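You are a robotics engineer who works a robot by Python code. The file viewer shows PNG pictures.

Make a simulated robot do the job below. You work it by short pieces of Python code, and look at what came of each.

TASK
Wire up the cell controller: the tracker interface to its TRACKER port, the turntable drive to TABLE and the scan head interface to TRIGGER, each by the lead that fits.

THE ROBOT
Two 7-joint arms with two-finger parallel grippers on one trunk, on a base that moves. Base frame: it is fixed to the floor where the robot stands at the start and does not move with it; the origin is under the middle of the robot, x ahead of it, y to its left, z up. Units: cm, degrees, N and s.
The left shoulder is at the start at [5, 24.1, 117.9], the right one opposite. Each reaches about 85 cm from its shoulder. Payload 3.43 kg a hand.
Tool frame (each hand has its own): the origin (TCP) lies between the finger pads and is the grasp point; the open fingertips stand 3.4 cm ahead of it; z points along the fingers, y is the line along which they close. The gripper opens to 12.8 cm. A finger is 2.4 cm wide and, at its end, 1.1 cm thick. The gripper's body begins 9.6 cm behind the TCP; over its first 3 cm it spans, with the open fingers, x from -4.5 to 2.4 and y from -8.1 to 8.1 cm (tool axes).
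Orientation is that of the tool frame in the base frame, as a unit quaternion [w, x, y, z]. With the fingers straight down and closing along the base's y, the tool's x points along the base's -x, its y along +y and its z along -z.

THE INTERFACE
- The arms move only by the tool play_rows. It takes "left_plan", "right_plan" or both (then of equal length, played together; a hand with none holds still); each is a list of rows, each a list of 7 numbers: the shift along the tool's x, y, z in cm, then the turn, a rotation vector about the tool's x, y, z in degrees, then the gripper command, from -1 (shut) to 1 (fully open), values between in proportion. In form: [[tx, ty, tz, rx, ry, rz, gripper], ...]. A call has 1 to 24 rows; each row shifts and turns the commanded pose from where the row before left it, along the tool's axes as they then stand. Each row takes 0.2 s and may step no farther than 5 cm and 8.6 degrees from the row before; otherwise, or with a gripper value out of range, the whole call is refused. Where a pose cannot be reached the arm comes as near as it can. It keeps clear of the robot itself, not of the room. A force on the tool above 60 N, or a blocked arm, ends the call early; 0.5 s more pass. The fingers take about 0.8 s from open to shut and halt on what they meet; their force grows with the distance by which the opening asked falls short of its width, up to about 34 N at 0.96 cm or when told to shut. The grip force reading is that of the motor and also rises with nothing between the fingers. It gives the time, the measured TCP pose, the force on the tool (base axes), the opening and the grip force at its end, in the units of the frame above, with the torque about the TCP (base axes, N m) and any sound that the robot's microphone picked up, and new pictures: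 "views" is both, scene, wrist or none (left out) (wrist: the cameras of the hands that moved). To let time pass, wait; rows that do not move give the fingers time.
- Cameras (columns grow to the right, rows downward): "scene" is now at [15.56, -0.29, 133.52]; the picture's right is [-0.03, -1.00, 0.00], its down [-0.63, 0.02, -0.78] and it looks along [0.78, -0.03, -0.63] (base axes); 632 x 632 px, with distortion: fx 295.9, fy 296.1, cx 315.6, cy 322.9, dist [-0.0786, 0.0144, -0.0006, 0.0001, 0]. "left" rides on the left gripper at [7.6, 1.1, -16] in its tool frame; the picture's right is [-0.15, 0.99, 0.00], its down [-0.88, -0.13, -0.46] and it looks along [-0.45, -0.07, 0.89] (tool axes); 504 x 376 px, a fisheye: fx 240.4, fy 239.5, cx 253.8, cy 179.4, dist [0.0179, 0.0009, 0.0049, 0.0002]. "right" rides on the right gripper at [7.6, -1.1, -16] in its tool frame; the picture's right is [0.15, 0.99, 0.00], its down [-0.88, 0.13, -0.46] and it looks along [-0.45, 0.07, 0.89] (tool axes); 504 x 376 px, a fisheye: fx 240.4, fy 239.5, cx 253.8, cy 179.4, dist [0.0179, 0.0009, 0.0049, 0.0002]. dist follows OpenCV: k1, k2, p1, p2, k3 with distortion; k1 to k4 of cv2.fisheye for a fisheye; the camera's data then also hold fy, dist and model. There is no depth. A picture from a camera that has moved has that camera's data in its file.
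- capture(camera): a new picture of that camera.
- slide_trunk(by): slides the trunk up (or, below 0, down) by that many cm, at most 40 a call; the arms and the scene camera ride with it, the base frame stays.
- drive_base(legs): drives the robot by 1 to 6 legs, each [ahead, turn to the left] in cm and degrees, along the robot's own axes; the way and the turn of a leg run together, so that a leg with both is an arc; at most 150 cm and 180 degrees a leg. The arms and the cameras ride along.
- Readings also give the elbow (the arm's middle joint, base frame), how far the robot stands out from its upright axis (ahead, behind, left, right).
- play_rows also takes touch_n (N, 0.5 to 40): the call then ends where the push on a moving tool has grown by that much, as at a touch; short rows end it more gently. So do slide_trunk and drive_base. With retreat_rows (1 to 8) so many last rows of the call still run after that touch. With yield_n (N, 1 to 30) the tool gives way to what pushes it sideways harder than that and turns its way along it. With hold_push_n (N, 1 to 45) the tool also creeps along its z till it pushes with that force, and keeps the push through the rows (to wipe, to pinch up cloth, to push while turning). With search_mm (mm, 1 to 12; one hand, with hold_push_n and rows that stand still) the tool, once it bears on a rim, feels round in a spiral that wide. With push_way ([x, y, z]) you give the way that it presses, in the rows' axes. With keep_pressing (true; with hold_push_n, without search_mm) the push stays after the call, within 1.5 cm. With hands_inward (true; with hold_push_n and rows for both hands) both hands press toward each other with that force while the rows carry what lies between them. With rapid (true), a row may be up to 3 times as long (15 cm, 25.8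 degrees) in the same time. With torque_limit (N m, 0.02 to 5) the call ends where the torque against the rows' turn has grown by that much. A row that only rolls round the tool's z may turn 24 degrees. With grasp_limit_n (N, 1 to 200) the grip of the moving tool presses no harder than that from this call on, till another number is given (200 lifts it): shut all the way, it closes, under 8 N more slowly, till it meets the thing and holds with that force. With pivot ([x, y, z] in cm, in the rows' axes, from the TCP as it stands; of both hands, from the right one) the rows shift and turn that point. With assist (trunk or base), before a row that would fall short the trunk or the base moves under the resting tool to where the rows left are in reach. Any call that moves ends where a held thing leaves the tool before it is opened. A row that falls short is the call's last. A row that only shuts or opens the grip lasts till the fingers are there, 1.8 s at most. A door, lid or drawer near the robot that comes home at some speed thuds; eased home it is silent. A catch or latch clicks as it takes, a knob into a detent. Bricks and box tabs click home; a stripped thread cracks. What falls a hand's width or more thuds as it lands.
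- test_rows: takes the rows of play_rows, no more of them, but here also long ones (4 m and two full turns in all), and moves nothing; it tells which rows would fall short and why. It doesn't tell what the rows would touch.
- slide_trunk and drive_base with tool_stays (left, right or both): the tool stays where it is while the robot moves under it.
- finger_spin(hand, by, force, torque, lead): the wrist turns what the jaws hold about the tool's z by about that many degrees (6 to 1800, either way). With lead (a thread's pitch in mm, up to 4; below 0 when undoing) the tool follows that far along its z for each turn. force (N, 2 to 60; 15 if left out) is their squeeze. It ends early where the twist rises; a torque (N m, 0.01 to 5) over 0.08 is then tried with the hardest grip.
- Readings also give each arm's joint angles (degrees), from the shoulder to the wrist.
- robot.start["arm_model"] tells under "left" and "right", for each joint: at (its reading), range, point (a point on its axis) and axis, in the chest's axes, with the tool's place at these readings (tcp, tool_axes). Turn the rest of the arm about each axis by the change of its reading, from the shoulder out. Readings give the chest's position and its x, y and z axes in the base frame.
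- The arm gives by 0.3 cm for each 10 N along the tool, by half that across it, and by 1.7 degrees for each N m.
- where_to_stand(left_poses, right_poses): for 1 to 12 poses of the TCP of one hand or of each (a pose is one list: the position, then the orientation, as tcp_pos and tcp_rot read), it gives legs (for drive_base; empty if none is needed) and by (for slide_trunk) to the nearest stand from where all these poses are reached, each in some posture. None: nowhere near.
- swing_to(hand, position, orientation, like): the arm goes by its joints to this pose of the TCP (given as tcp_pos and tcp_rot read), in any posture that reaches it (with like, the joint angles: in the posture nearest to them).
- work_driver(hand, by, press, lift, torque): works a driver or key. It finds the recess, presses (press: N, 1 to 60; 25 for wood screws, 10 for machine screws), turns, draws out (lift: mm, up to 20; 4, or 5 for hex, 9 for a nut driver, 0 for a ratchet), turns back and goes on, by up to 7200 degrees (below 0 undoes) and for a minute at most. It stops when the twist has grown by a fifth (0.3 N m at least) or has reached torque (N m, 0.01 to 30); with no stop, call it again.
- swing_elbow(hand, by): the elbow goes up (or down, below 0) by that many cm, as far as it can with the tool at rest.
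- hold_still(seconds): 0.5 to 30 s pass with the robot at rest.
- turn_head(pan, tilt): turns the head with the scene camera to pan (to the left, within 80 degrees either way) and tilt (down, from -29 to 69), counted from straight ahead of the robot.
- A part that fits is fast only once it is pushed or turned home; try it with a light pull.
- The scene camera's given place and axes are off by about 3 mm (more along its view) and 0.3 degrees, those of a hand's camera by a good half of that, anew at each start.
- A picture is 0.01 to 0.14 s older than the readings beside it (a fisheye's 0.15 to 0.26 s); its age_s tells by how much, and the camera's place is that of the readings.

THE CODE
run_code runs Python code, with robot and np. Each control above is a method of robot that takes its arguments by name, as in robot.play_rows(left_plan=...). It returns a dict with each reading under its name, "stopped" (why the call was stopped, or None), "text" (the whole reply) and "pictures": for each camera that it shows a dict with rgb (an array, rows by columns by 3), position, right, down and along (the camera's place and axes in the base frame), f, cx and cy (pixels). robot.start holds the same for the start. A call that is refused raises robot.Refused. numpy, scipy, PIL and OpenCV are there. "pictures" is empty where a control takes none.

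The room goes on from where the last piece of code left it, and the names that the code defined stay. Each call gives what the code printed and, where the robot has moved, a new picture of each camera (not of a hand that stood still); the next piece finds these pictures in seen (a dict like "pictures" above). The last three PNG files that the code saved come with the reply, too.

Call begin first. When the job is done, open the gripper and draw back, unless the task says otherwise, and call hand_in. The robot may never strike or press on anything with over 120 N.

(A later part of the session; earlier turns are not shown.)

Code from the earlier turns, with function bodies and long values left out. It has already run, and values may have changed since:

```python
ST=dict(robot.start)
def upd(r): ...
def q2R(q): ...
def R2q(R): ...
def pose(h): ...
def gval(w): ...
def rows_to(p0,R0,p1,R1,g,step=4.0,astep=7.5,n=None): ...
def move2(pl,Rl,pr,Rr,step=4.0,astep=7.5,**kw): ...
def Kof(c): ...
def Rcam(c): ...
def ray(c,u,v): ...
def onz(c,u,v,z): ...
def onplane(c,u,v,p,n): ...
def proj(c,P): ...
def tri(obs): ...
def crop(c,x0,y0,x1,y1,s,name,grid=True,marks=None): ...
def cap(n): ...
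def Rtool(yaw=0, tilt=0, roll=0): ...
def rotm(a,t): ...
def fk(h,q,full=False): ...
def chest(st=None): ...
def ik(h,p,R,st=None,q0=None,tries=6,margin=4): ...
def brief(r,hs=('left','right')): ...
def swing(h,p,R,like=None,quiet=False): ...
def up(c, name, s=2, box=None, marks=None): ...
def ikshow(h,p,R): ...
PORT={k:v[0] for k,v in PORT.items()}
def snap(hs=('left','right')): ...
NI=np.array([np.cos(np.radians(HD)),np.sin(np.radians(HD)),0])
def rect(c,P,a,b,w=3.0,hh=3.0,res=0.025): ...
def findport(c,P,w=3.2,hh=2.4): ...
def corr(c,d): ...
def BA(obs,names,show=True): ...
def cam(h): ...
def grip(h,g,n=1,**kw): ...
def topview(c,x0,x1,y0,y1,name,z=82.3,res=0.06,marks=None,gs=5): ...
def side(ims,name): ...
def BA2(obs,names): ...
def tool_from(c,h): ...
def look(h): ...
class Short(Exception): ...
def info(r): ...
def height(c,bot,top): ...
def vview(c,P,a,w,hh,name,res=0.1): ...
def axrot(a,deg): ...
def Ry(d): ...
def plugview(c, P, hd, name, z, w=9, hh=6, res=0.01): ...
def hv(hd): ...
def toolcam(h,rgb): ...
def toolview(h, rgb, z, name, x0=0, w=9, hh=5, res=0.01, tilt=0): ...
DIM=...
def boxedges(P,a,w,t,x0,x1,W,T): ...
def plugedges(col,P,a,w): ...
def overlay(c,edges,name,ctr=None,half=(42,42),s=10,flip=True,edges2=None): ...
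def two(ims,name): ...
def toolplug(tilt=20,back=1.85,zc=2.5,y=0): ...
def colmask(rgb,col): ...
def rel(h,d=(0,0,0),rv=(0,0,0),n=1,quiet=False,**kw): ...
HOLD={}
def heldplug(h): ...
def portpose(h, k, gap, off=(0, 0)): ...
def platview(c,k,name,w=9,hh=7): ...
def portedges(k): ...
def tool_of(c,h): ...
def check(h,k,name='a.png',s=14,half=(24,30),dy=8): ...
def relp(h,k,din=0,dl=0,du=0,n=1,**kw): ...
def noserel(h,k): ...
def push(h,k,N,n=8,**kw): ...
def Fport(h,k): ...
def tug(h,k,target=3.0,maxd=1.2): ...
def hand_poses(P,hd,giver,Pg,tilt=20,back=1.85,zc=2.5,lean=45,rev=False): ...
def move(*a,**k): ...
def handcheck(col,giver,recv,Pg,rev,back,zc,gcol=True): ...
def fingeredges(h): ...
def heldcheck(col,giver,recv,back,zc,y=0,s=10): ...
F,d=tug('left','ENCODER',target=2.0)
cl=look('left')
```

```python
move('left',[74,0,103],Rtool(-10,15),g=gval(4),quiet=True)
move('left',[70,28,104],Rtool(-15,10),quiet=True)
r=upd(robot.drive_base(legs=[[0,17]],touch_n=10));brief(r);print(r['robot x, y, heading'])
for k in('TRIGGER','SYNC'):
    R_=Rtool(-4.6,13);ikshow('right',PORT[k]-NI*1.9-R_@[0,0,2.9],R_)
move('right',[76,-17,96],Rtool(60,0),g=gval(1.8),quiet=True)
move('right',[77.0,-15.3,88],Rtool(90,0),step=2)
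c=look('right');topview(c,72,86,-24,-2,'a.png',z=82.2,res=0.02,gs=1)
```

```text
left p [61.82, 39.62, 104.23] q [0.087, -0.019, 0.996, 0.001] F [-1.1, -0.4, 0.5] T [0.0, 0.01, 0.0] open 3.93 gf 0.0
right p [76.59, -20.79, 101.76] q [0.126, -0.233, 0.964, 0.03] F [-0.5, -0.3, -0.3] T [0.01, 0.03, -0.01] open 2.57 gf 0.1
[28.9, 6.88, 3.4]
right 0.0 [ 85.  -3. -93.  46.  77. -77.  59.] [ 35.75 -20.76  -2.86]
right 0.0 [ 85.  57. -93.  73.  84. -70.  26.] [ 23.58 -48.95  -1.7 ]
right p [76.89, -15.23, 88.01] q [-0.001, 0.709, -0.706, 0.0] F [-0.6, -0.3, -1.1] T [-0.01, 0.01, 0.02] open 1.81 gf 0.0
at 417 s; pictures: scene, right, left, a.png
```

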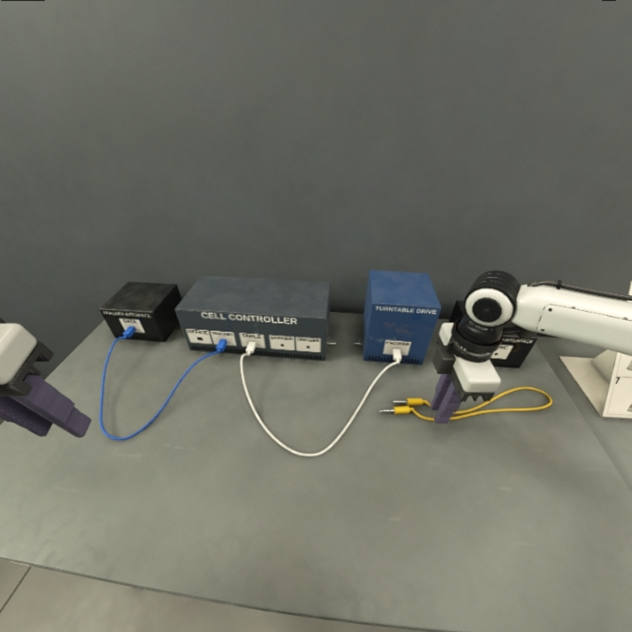

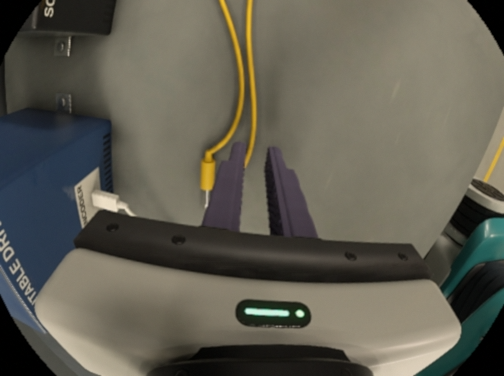

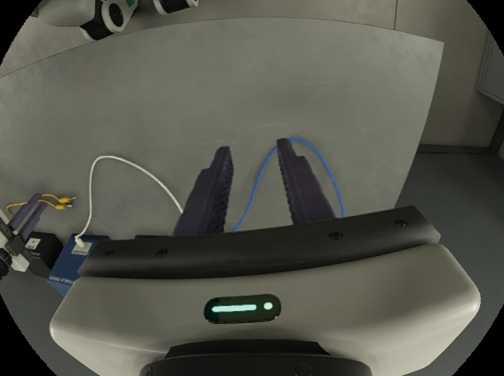

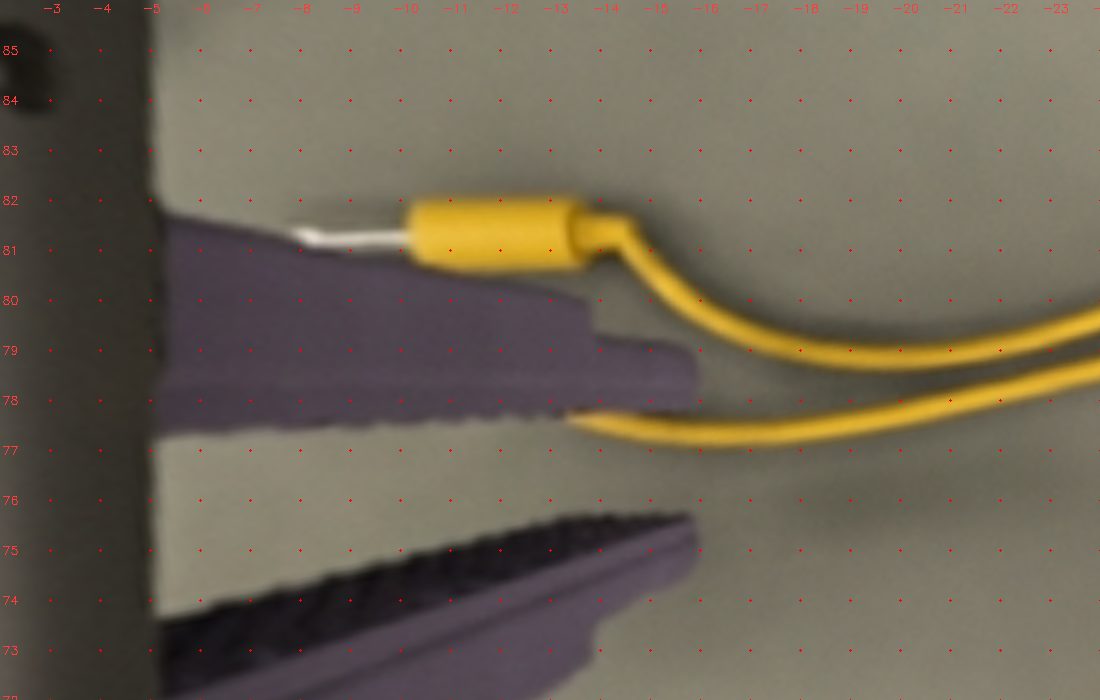

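```python
R=Rtool(90,0)
move('right',[77.15,-14.9,86.3],R,step=1,touch_n=3)
move('right',[77.15,-14.9,85.48],R,step=0.25,touch_n=3)
r=grip('right',-1,grasp_limit_n=12)
move('right',[71,-16,85.9],Rtool(80,0),step=1,astep=3)
grip('right',gval(2.2))
p,R=pose('right');move('right',p+[0,0,6],R,step=2)
move('right',[72,-14,91],Rtool(60,13),g=gval(5))
c=look('right');topview(c,64,88,-26,2,'a.png',z=82.7,res=0.03,gs=2)
```

```text
right p [77.22, -14.88, 86.46] q [-0.002, 0.708, -0.706, 0.001] F [0.3, 0.1, -0.8] T [-0.05, 0.01, 0.03] open 1.81 gf 0.2
right p [77.27, -15.13, 85.45] q [0.002, 0.708, -0.706, -0.003] F [0.4, -0.1, 0.8] T [0.01, -0.01, 0.0] open 1.81 gf 0.1
right p [77.26, -15.12, 85.44] q [0.002, 0.707, -0.707, -0.003] F [-0.4, 0.8, -0.1] T [0.05, 0.02, 0.0] open 0.41 gf 12.8
right p [70.98, -15.77, 85.93] q [-0.001, -0.641, 0.767, 0.002] F [0.4, 0.2, 0.1] T [0.0, 0.0, 0.0] open 0.41 gf 13.1
right p [70.94, -15.77, 85.92] q [0.002, -0.642, 0.767, -0.001] F [-0.6, -0.1, 1.1] T [0.01, 0.01, 0.03] open 2.17 gf 0.0
right p [71.01, -15.95, 91.98] q [0.002, -0.642, 0.767, -0.001] F [0.6, -1.0, 0.3] T [0.0, 0.01, 0.01] open 2.17 gf 0.0
right p [71.84, -13.8, 90.83] q [0.094, -0.497, 0.861, 0.055] F [-0.6, 0.6, 0.2] T [-0.01, -0.01, 0.02] open 4.98 gf 0.1
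at 428 s; pictures: scene, right, a.png
```

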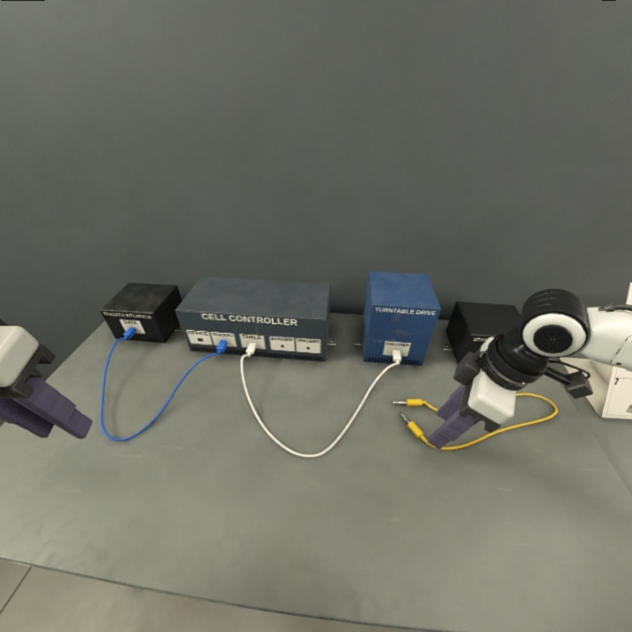

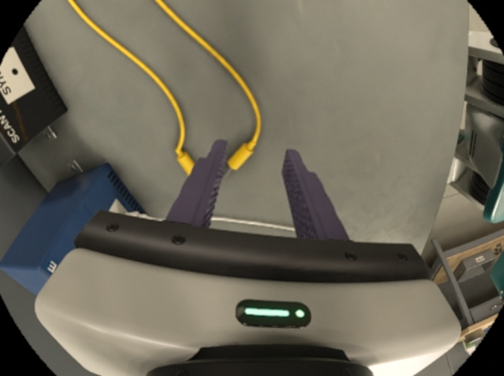

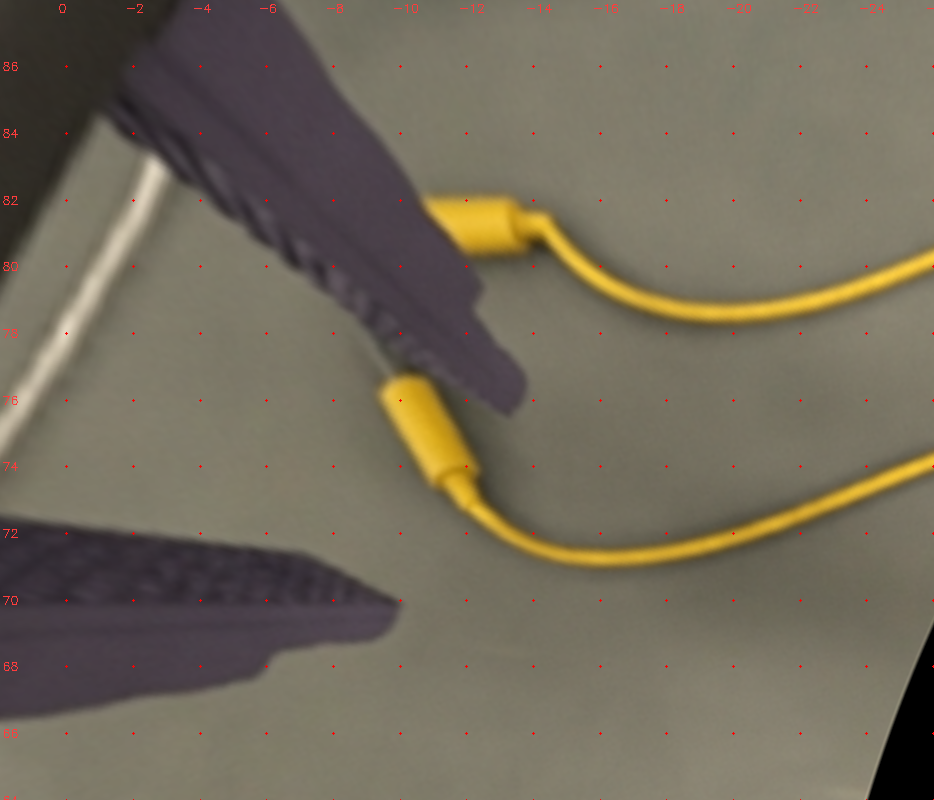

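```python
DIM['yellow'].update(tl=3.0,W=1.4,T=1.4,tw=0.6,tt=0.6)
hd=31;R=Rtool(hd,13);C=np.array([74.85,-11.0,82.7])
move('right',C-R@[0,0,3.06]+[0,0,2.4],R,g=gval(3.2),step=2)
c=look('right');f=plugview(c,[75.0,-10.9],hd,'a.png',82.7,w=11)
```

```text
right p [74.45, -11.45, 88.06] q [0.109, -0.265, 0.958, 0.03] F [-0.4, 0.6, -0.3] T [-0.02, -0.01, 0.01] open 3.48 gf 0.6
at 430 s; pictures: scene, right, a.png
```

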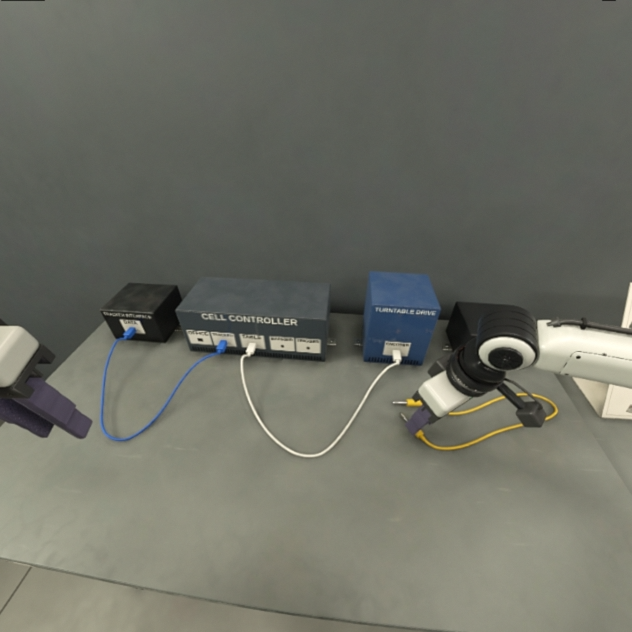

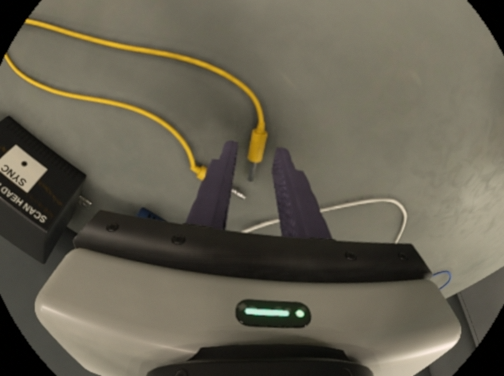

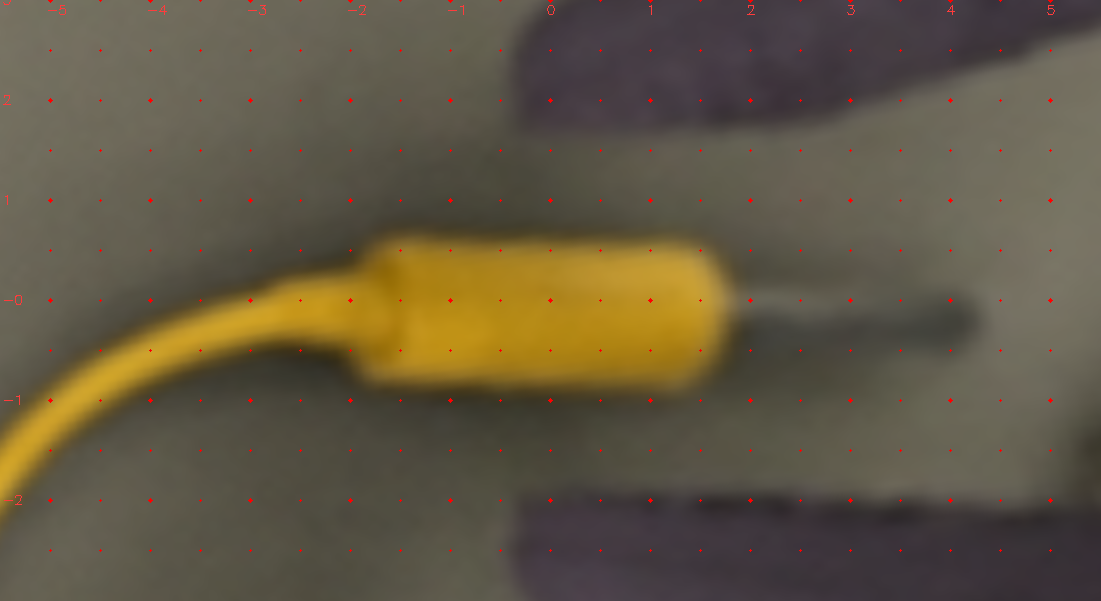

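```python
Pf=f(678,315);hd=30;R=Rtool(hd,13);C=Pf-hv(hd)*1.7;C[2]=82.72
t=C-R@[0,0,3.06]
move('right',t+[0,0,0.8],R,step=1,touch_n=3)
move('right',t,R,step=0.25,touch_n=3)
c=look('right');p,Rn=pose('right');Cl=Rn.T@(C-p);print(Cl)
toolview('right',c['rgb'],Cl[2],'a.png',tilt=13,w=11)
```

```text
right p [74.0, -11.38, 86.72] q [0.111, -0.257, 0.959, 0.033] F [0.5, -0.1, -0.1] T [0.03, -0.02, -0.01] open 3.15 gf 0.1
right p [73.99, -11.72, 85.59] q [0.109, -0.258, 0.96, 0.03] F [0.5, -0.6, 2.5] T [0.03, 0.06, 0.01] open 3.14 gf 0.0
[-0.2   0.07  2.99]
at 433 s; pictures: scene, right, a.png
```

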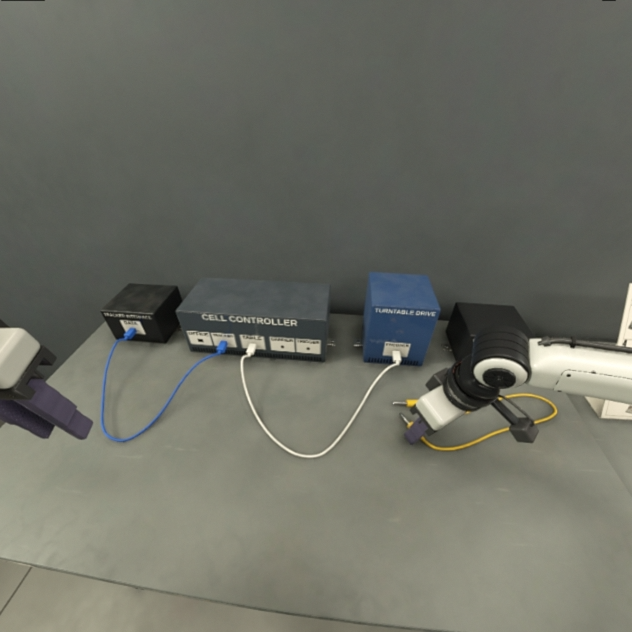

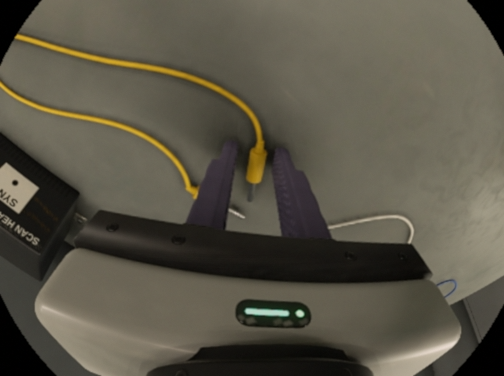

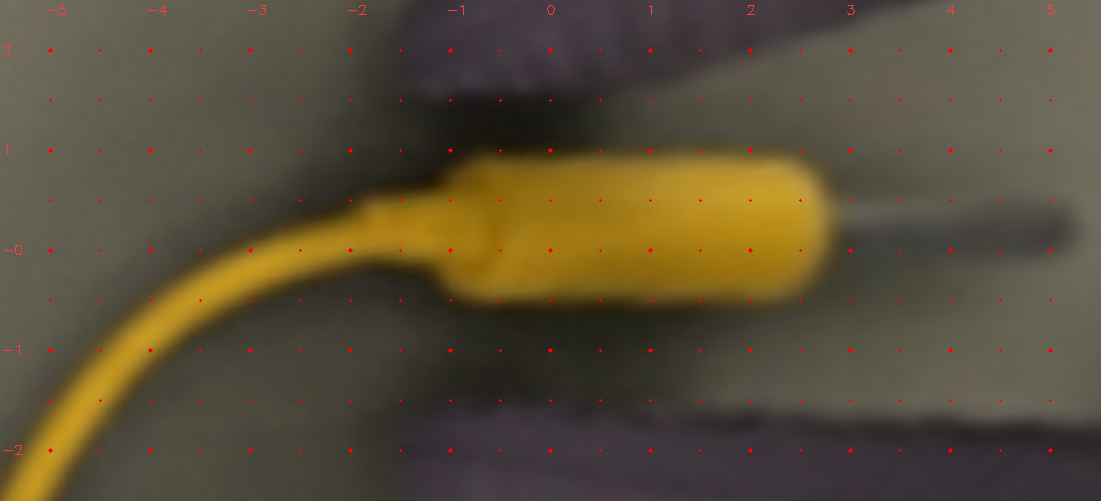

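```python
a_t=Ry(13)@np.array([-1.,0,0]);d_t=Ry(13)@np.array([0,0,1.])
rel('right',-d_t*0.15);rel('right',a_t*0.5+np.array([0,0.22,0]))
c=look('right');p,Rn=pose('right');zc=(p[2]-82.72)/np.cos(np.radians(13));print(zc,ST['right_wrist_force'])
toolview('right',c['rgb'],zc,'a.png',tilt=13,w=11)
```

```text
right p [73.78, -11.65, 85.62] q [0.109, -0.258, 0.96, 0.029] F [0.4, -0.7, 0.3] T [0.0, -0.01, -0.03] open 3.15 gf 0.0
right p [74.27, -11.29, 85.81] q [0.109, -0.258, 0.96, 0.029] F [-0.5, -0.2, -0.1] T [-0.01, 0.03, -0.01] open 3.15 gf 0.1
3.181542734159508 [-0.2, -0.4, -0.6]
at 434 s; pictures: scene, right, a.png
```

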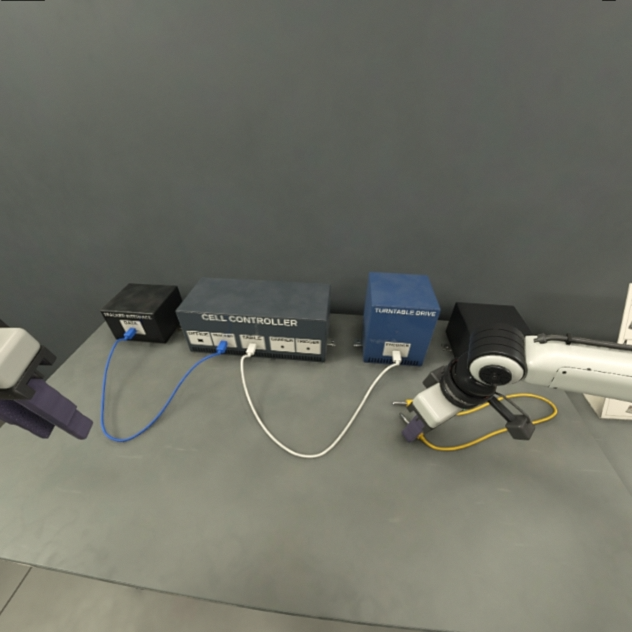

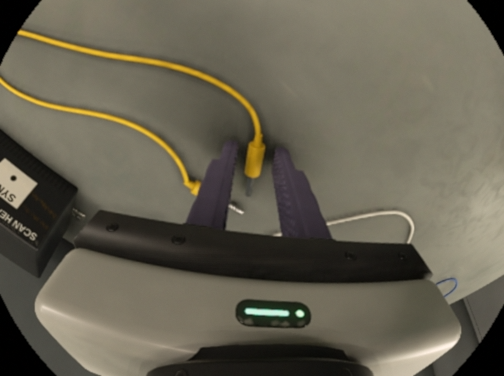

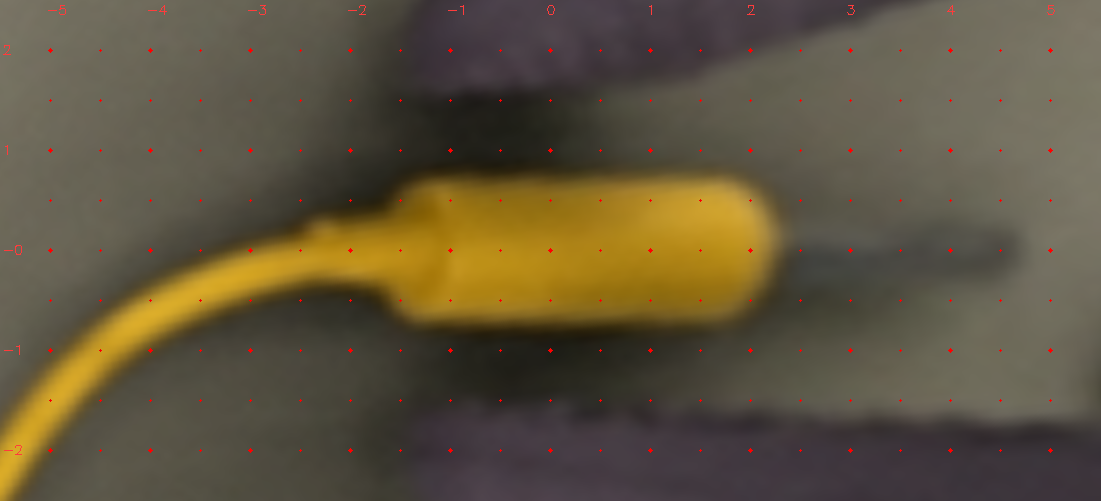

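```python
rel('right',d_t*0.06)
r=grip('right',-1,grasp_limit_n=200)
assert 1.15<r['right_opening']<1.55
HOLD['right']=dict(col='yellow',tilt=13,back=1.7,zc=3.06,y=0.0)
p,R=pose('right');move('right',p+[0,0,1.5],R,step=0.5)
move('right',[74.5,-9,93],Rtool(25,13),step=1.5)
move('right',[78,5,93.5],Rtool(10,13),step=1.5)
move('right',*portpose('right','TRIGGER',5.0,(0,2.5)),step=1.5)
move('left',[76,30,101],Rtool(-45,25),g=1,quiet=True)
p,R=pose('right');P,a,w=heldplug('right');print(p+R@P)
move('left',[82,22,96],Rtool(-80,40),step=2)
def sidecheck(h,o,k=None,name='a.png',s=12):
    cg=look(o);cl=cam(h);p,R=pose(h);P,a,w=heldplug(h);col=HOLD[h]['col']
    two([overlay(toolcam(h,cl['rgb']),plugedges(col,P,a,w),None,ctr=(254,178),s=10,half=(24,38)),overlay(cg,plugedges(col,p+R@P,R@a,R@w),None,s=s,half=(38,30),edges2=fingeredges(h)+(portedges(k) if k else []))],name);return cg,cl
cg,cl=sidecheck('right','left')
```

```text
right p [74.35, -11.43, 85.63] q [0.109, -0.258, 0.96, 0.03] F [0.4, -0.8, -0.3] T [-0.01, -0.01, 0.01] open 3.15 gf 0.0
right p [74.28, -11.13, 85.61] q [0.109, -0.258, 0.96, 0.03] F [-0.1, 0.1, 1.2] T [0.03, 0.02, 0.0] open 1.27 gf 34.1
right p [74.25, -11.21, 87.19] q [0.109, -0.258, 0.96, 0.03] F [-0.5, -0.3, 0.3] T [-0.02, 0.03, -0.03] open 1.27 gf 33.8
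right p [74.6, -9.05, 92.98] q [0.111, -0.218, 0.969, 0.022] F [-0.6, 0.5, -0.9] T [-0.01, 0.0, -0.04] open 1.27 gf 33.8
right p [78.09, 4.93, 93.67] q [0.116, -0.084, 0.99, 0.014] F [-0.4, 0.1, 0.5] T [0.03, -0.03, 0.01] open 1.27 gf 34.0
right p [83.12, 11.13, 91.58] q [0.111, 0.043, 0.993, -0.008] F [-1.0, -0.1, 0.6] T [-0.01, -0.01, -0.04] open 1.27 gf 33.9
[85.44 10.9  88.6 ]
left p [82.01, 21.91, 95.92] q [0.265, 0.604, 0.719, -0.22] F [-0.3, -0.3, 0.5] T [0.05, 0.0, 0.01] open 12.81 gf 0.1
at 448 s; pictures: scene, right, left, a.png
```

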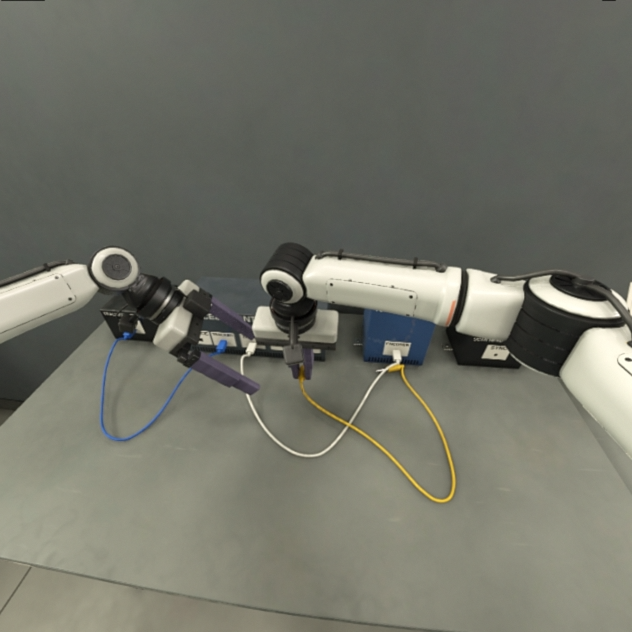

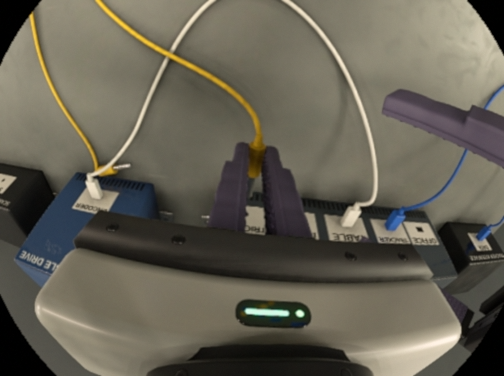

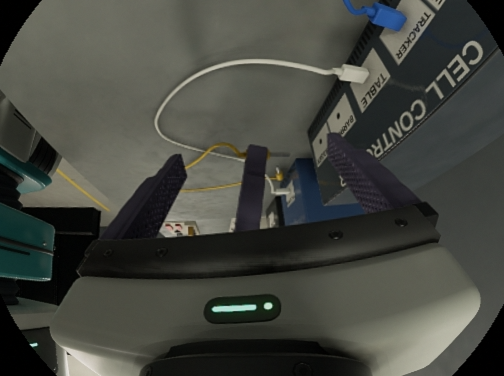

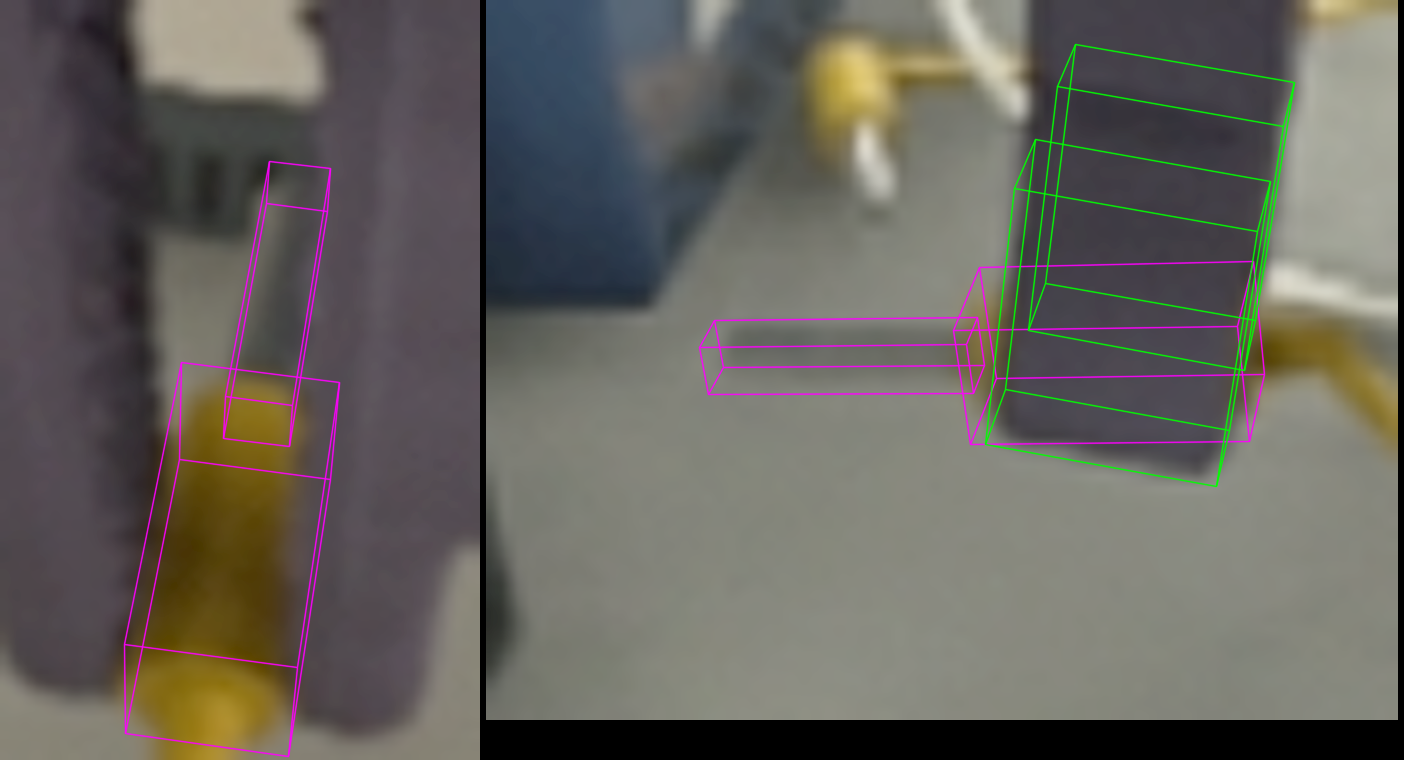

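```python
move('left',[81.5,25,97],Rtool(-72,38),step=2)
HOLD['right'].update(back=1.68,zc=3.05,y=0.02)
move('right',*portpose('right','TRIGGER',3.0,(0,0.05)),step=1.5)
move('right',*portpose('right','TRIGGER',0.8,(0,0.05)),step=0.6,touch_n=3)
c4=check('right','TRIGGER','a.png',dy=22,half=(24,30))
cg,cl=sidecheck('right','left','TRIGGER','b.png')
```

```text
left p [81.6, 25.19, 97.2] q [0.263, 0.556, 0.765, -0.19] F [-0.4, 0.3, -0.3] T [0.0, -0.03, -0.01] open 12.81 gf 0.1
right p [85.0, 10.8, 89.22] q [0.114, 0.039, 0.993, -0.003] F [-0.4, 0.1, -0.4] T [-0.02, -0.02, -0.03] open 1.27 gf 33.9
right p [87.38, 10.93, 89.45] q [0.114, 0.039, 0.993, -0.003] F [-0.1, -0.4, -0.3] T [0.02, 0.01, -0.02] open 1.27 gf 34.2
nose rel port (in,left,up): cam [-0.73  0.06 -0.03] tcp [-0.72  0.2   0.24] F [0.3, 0.3, -0.3]
at 453 s; pictures: scene, right, left, a.png, b.png
```

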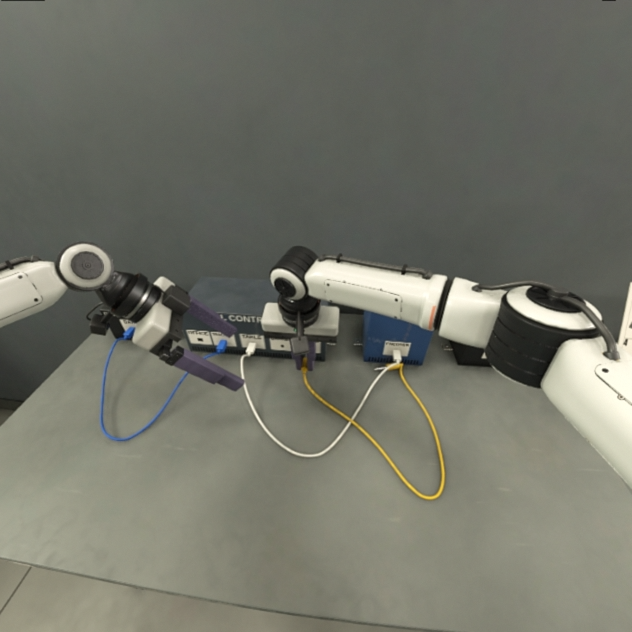

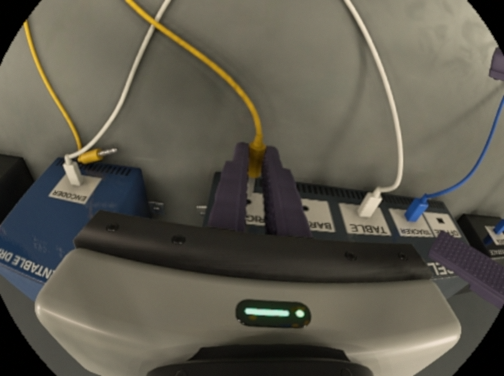

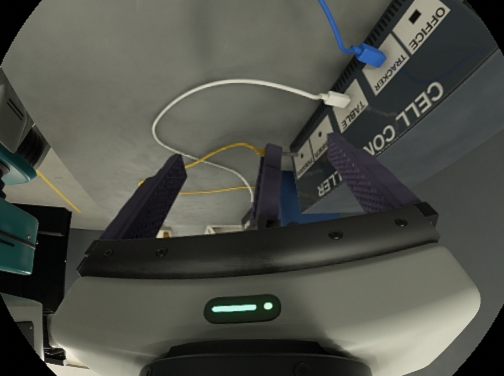

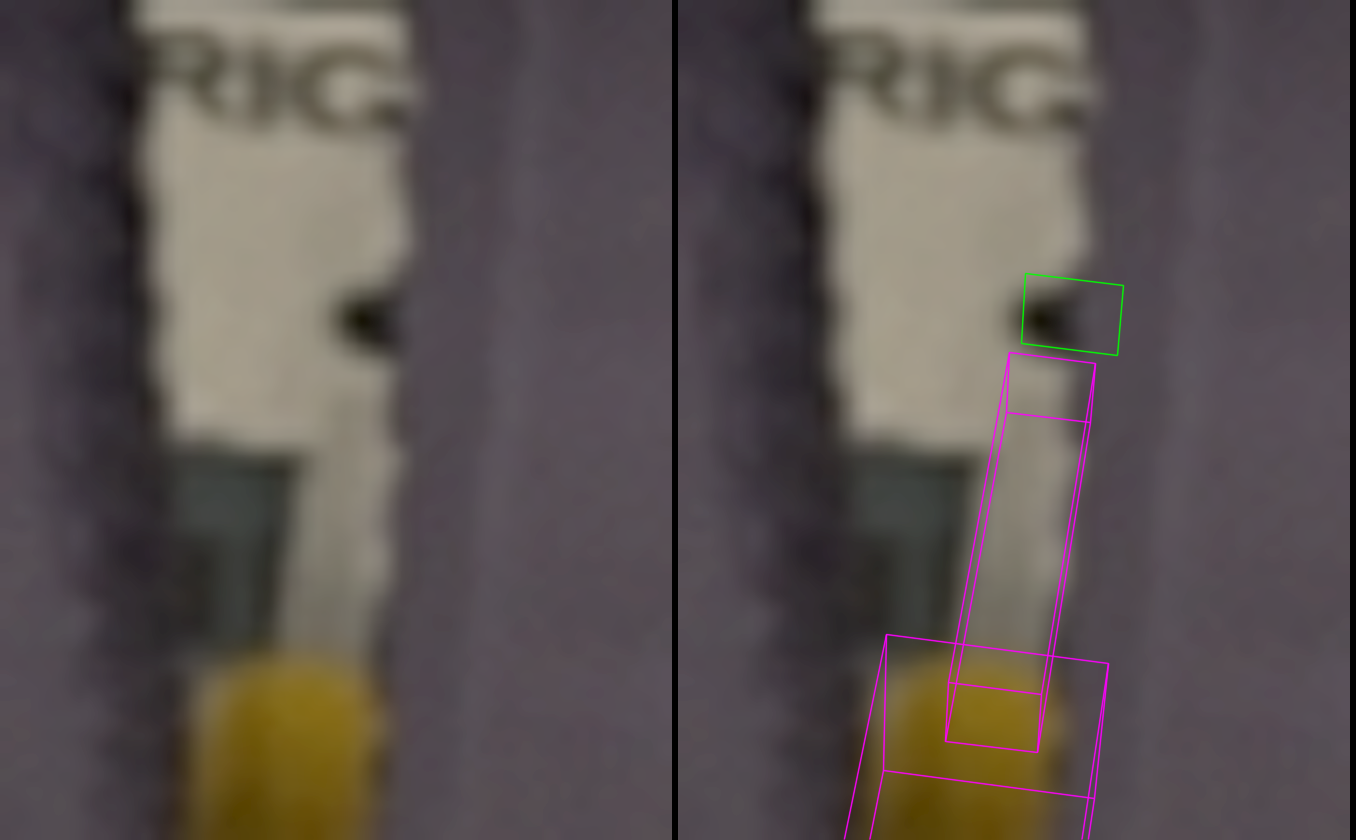

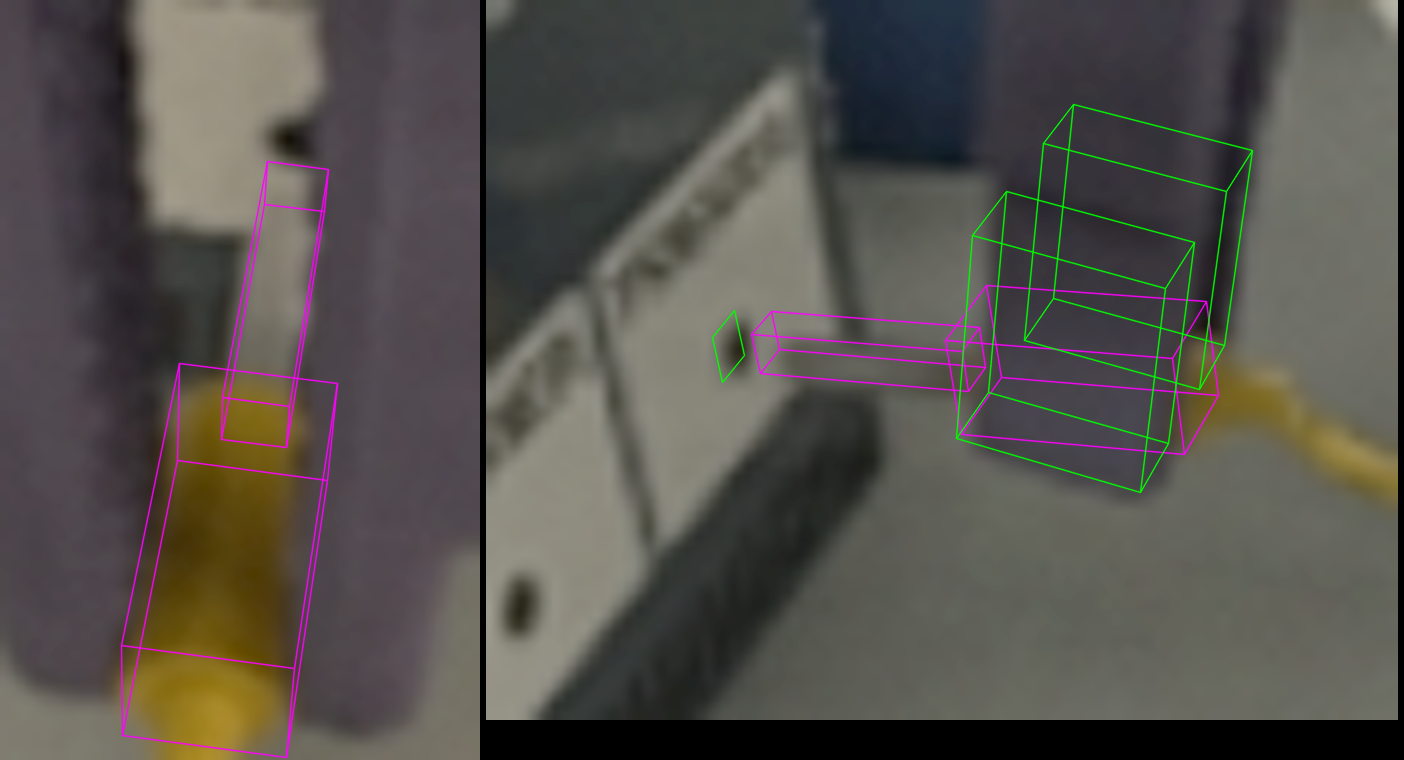

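```python
relp('right','TRIGGER',1.8,0,0.04,n=20,touch_n=3.5);noserel('right','TRIGGER')
c4=check('right','TRIGGER','a.png',dy=22,half=(24,30))
cg,cl=sidecheck('right','left','TRIGGER','b.png')
```

```text
right p [88.86, 10.8, 89.4] q [0.112, 0.038, 0.993, -0.006] F [0.3, 1.4, 0.4] T [0.06, -0.08, 0.06] open 1.27 gf 34.6
STOPPED: stopped in row 20 (right hand): the force on the tool changed by as much as was asked; the commanded pose now lies on the row's line, as far along as the tool got
   nose [0.78 0.19 0.17] F [0.19 1.42 0.4 ]
nose rel port (in,left,up): cam [ 0.59 -0.05  0.16] tcp [0.76 0.19 0.18] F [0.3, 1.1, 0.7]
at 459 s; pictures: scene, right, a.png, b.png
```

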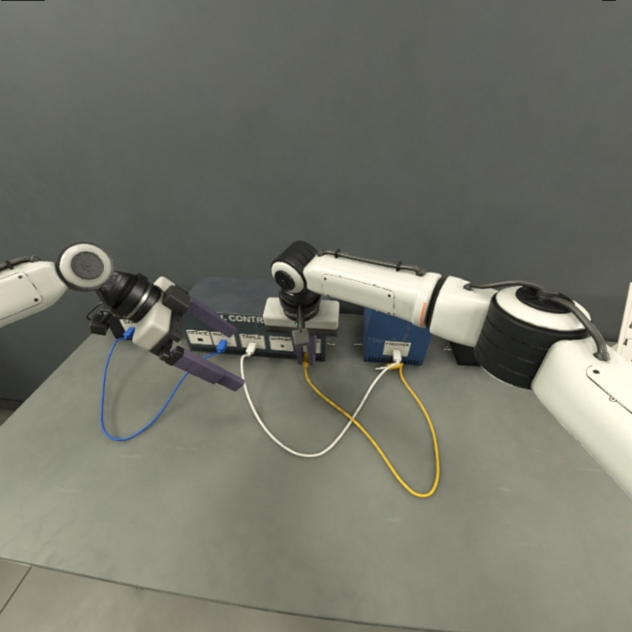

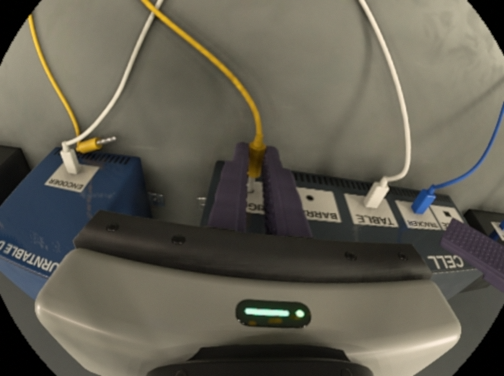

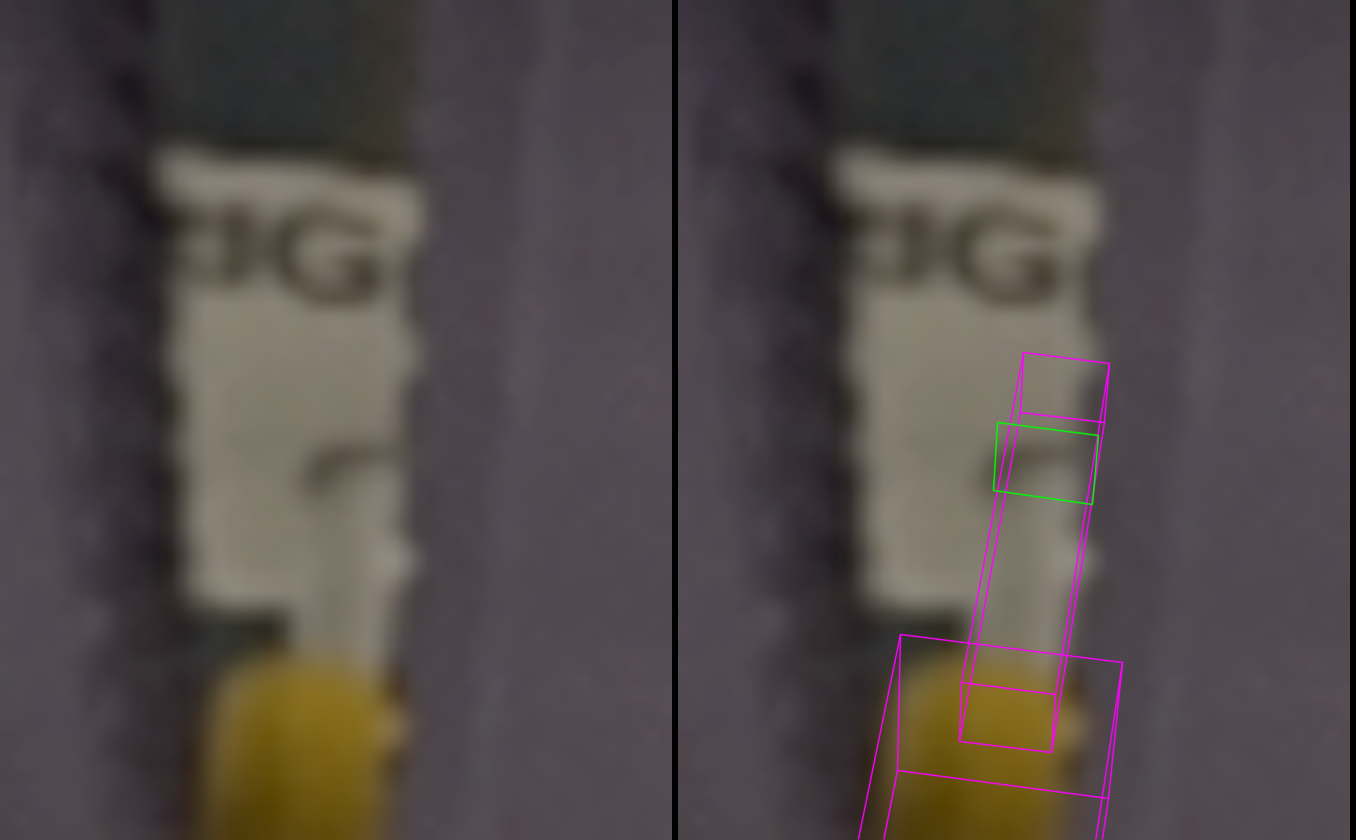

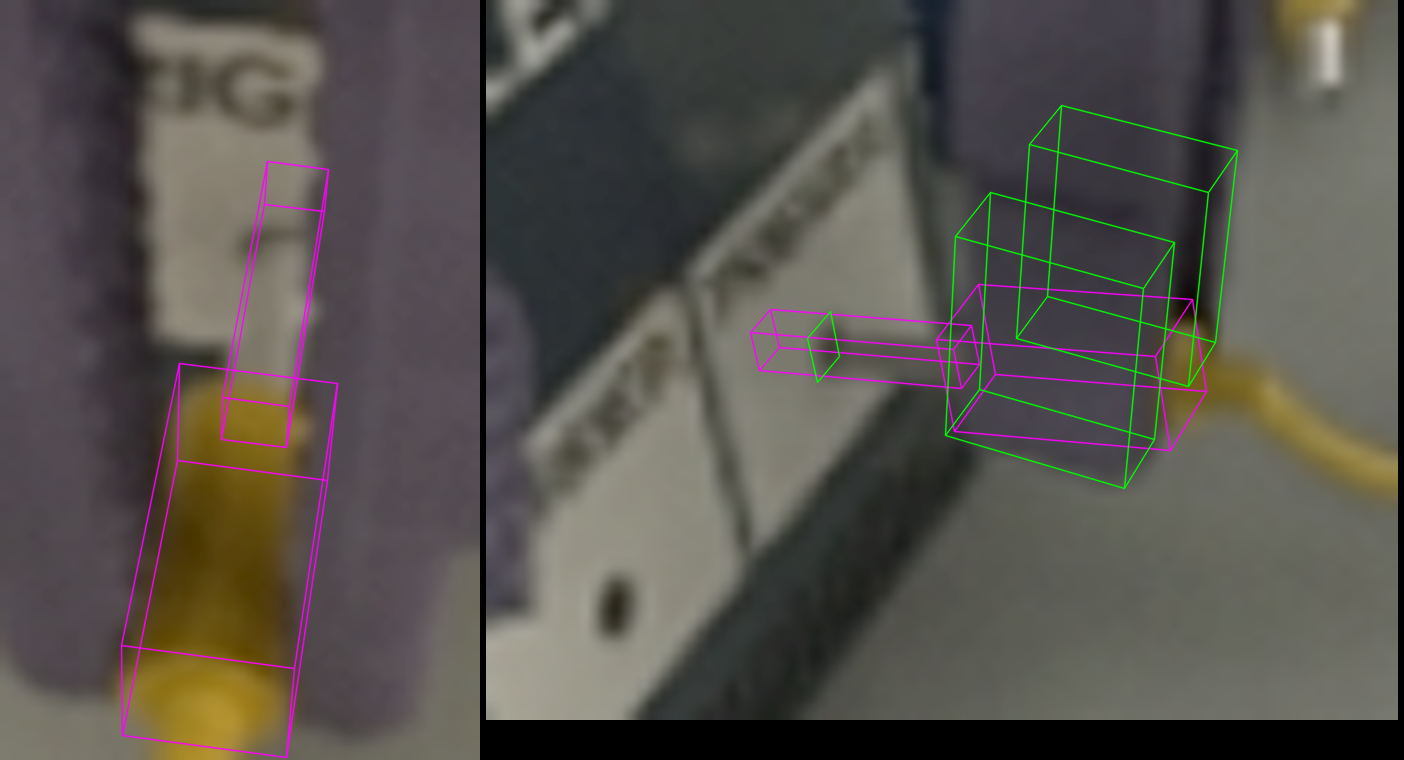

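```python
relp('right','TRIGGER',0,0.03,0.02)
relp('right','TRIGGER',1.8,n=18,touch_n=7);d=noserel('right','TRIGGER');print(Fport('right','TRIGGER'))
r=push('right','TRIGGER',14,n=12)
c4=check('right','TRIGGER','a.png',dy=10,half=(24,30))
cg,cl=sidecheck('right','left','TRIGGER','b.png')
```

```text
right p [88.84, 10.82, 89.39] q [0.112, 0.038, 0.993, -0.006] F [0.6, 0.4, 1.4] T [-0.01, -0.04, 0.02] open 1.27 gf 33.8
right p [89.9, 10.6, 89.41] q [0.11, 0.039, 0.993, -0.008] F [-0.8, -0.9, 2.7] T [-0.02, -0.08, -0.02] open 1.27 gf 34.1
STOPPED: stopped in row 13 (right hand): the force on the tool changed by as much as was asked; the commanded pose now lies on the row's line, as far along as the tool got
   nose [1.82 0.05 0.16] F [-0.73 -0.96  2.7 ]
[-0.18 -0.22  1.1 ]
right p [91.01, 10.55, 89.42] q [0.107, 0.041, 0.993, -0.006] F [-9.2, -2.8, 3.7] T [-0.12, 0.13, -0.09] open 1.27 gf 34.2
heard snap
  >> heard: snap
   nose [2.91 0.08 0.13] F [-8.95 -3.53  3.7 ]
nose rel port (in,left,up): cam [ 2.88 -0.08  0.25] tcp [2.95 0.09 0.13] F [-9.3, -2.8, 3.9]
at 467 s; pictures: scene, right, a.png, b.png
```

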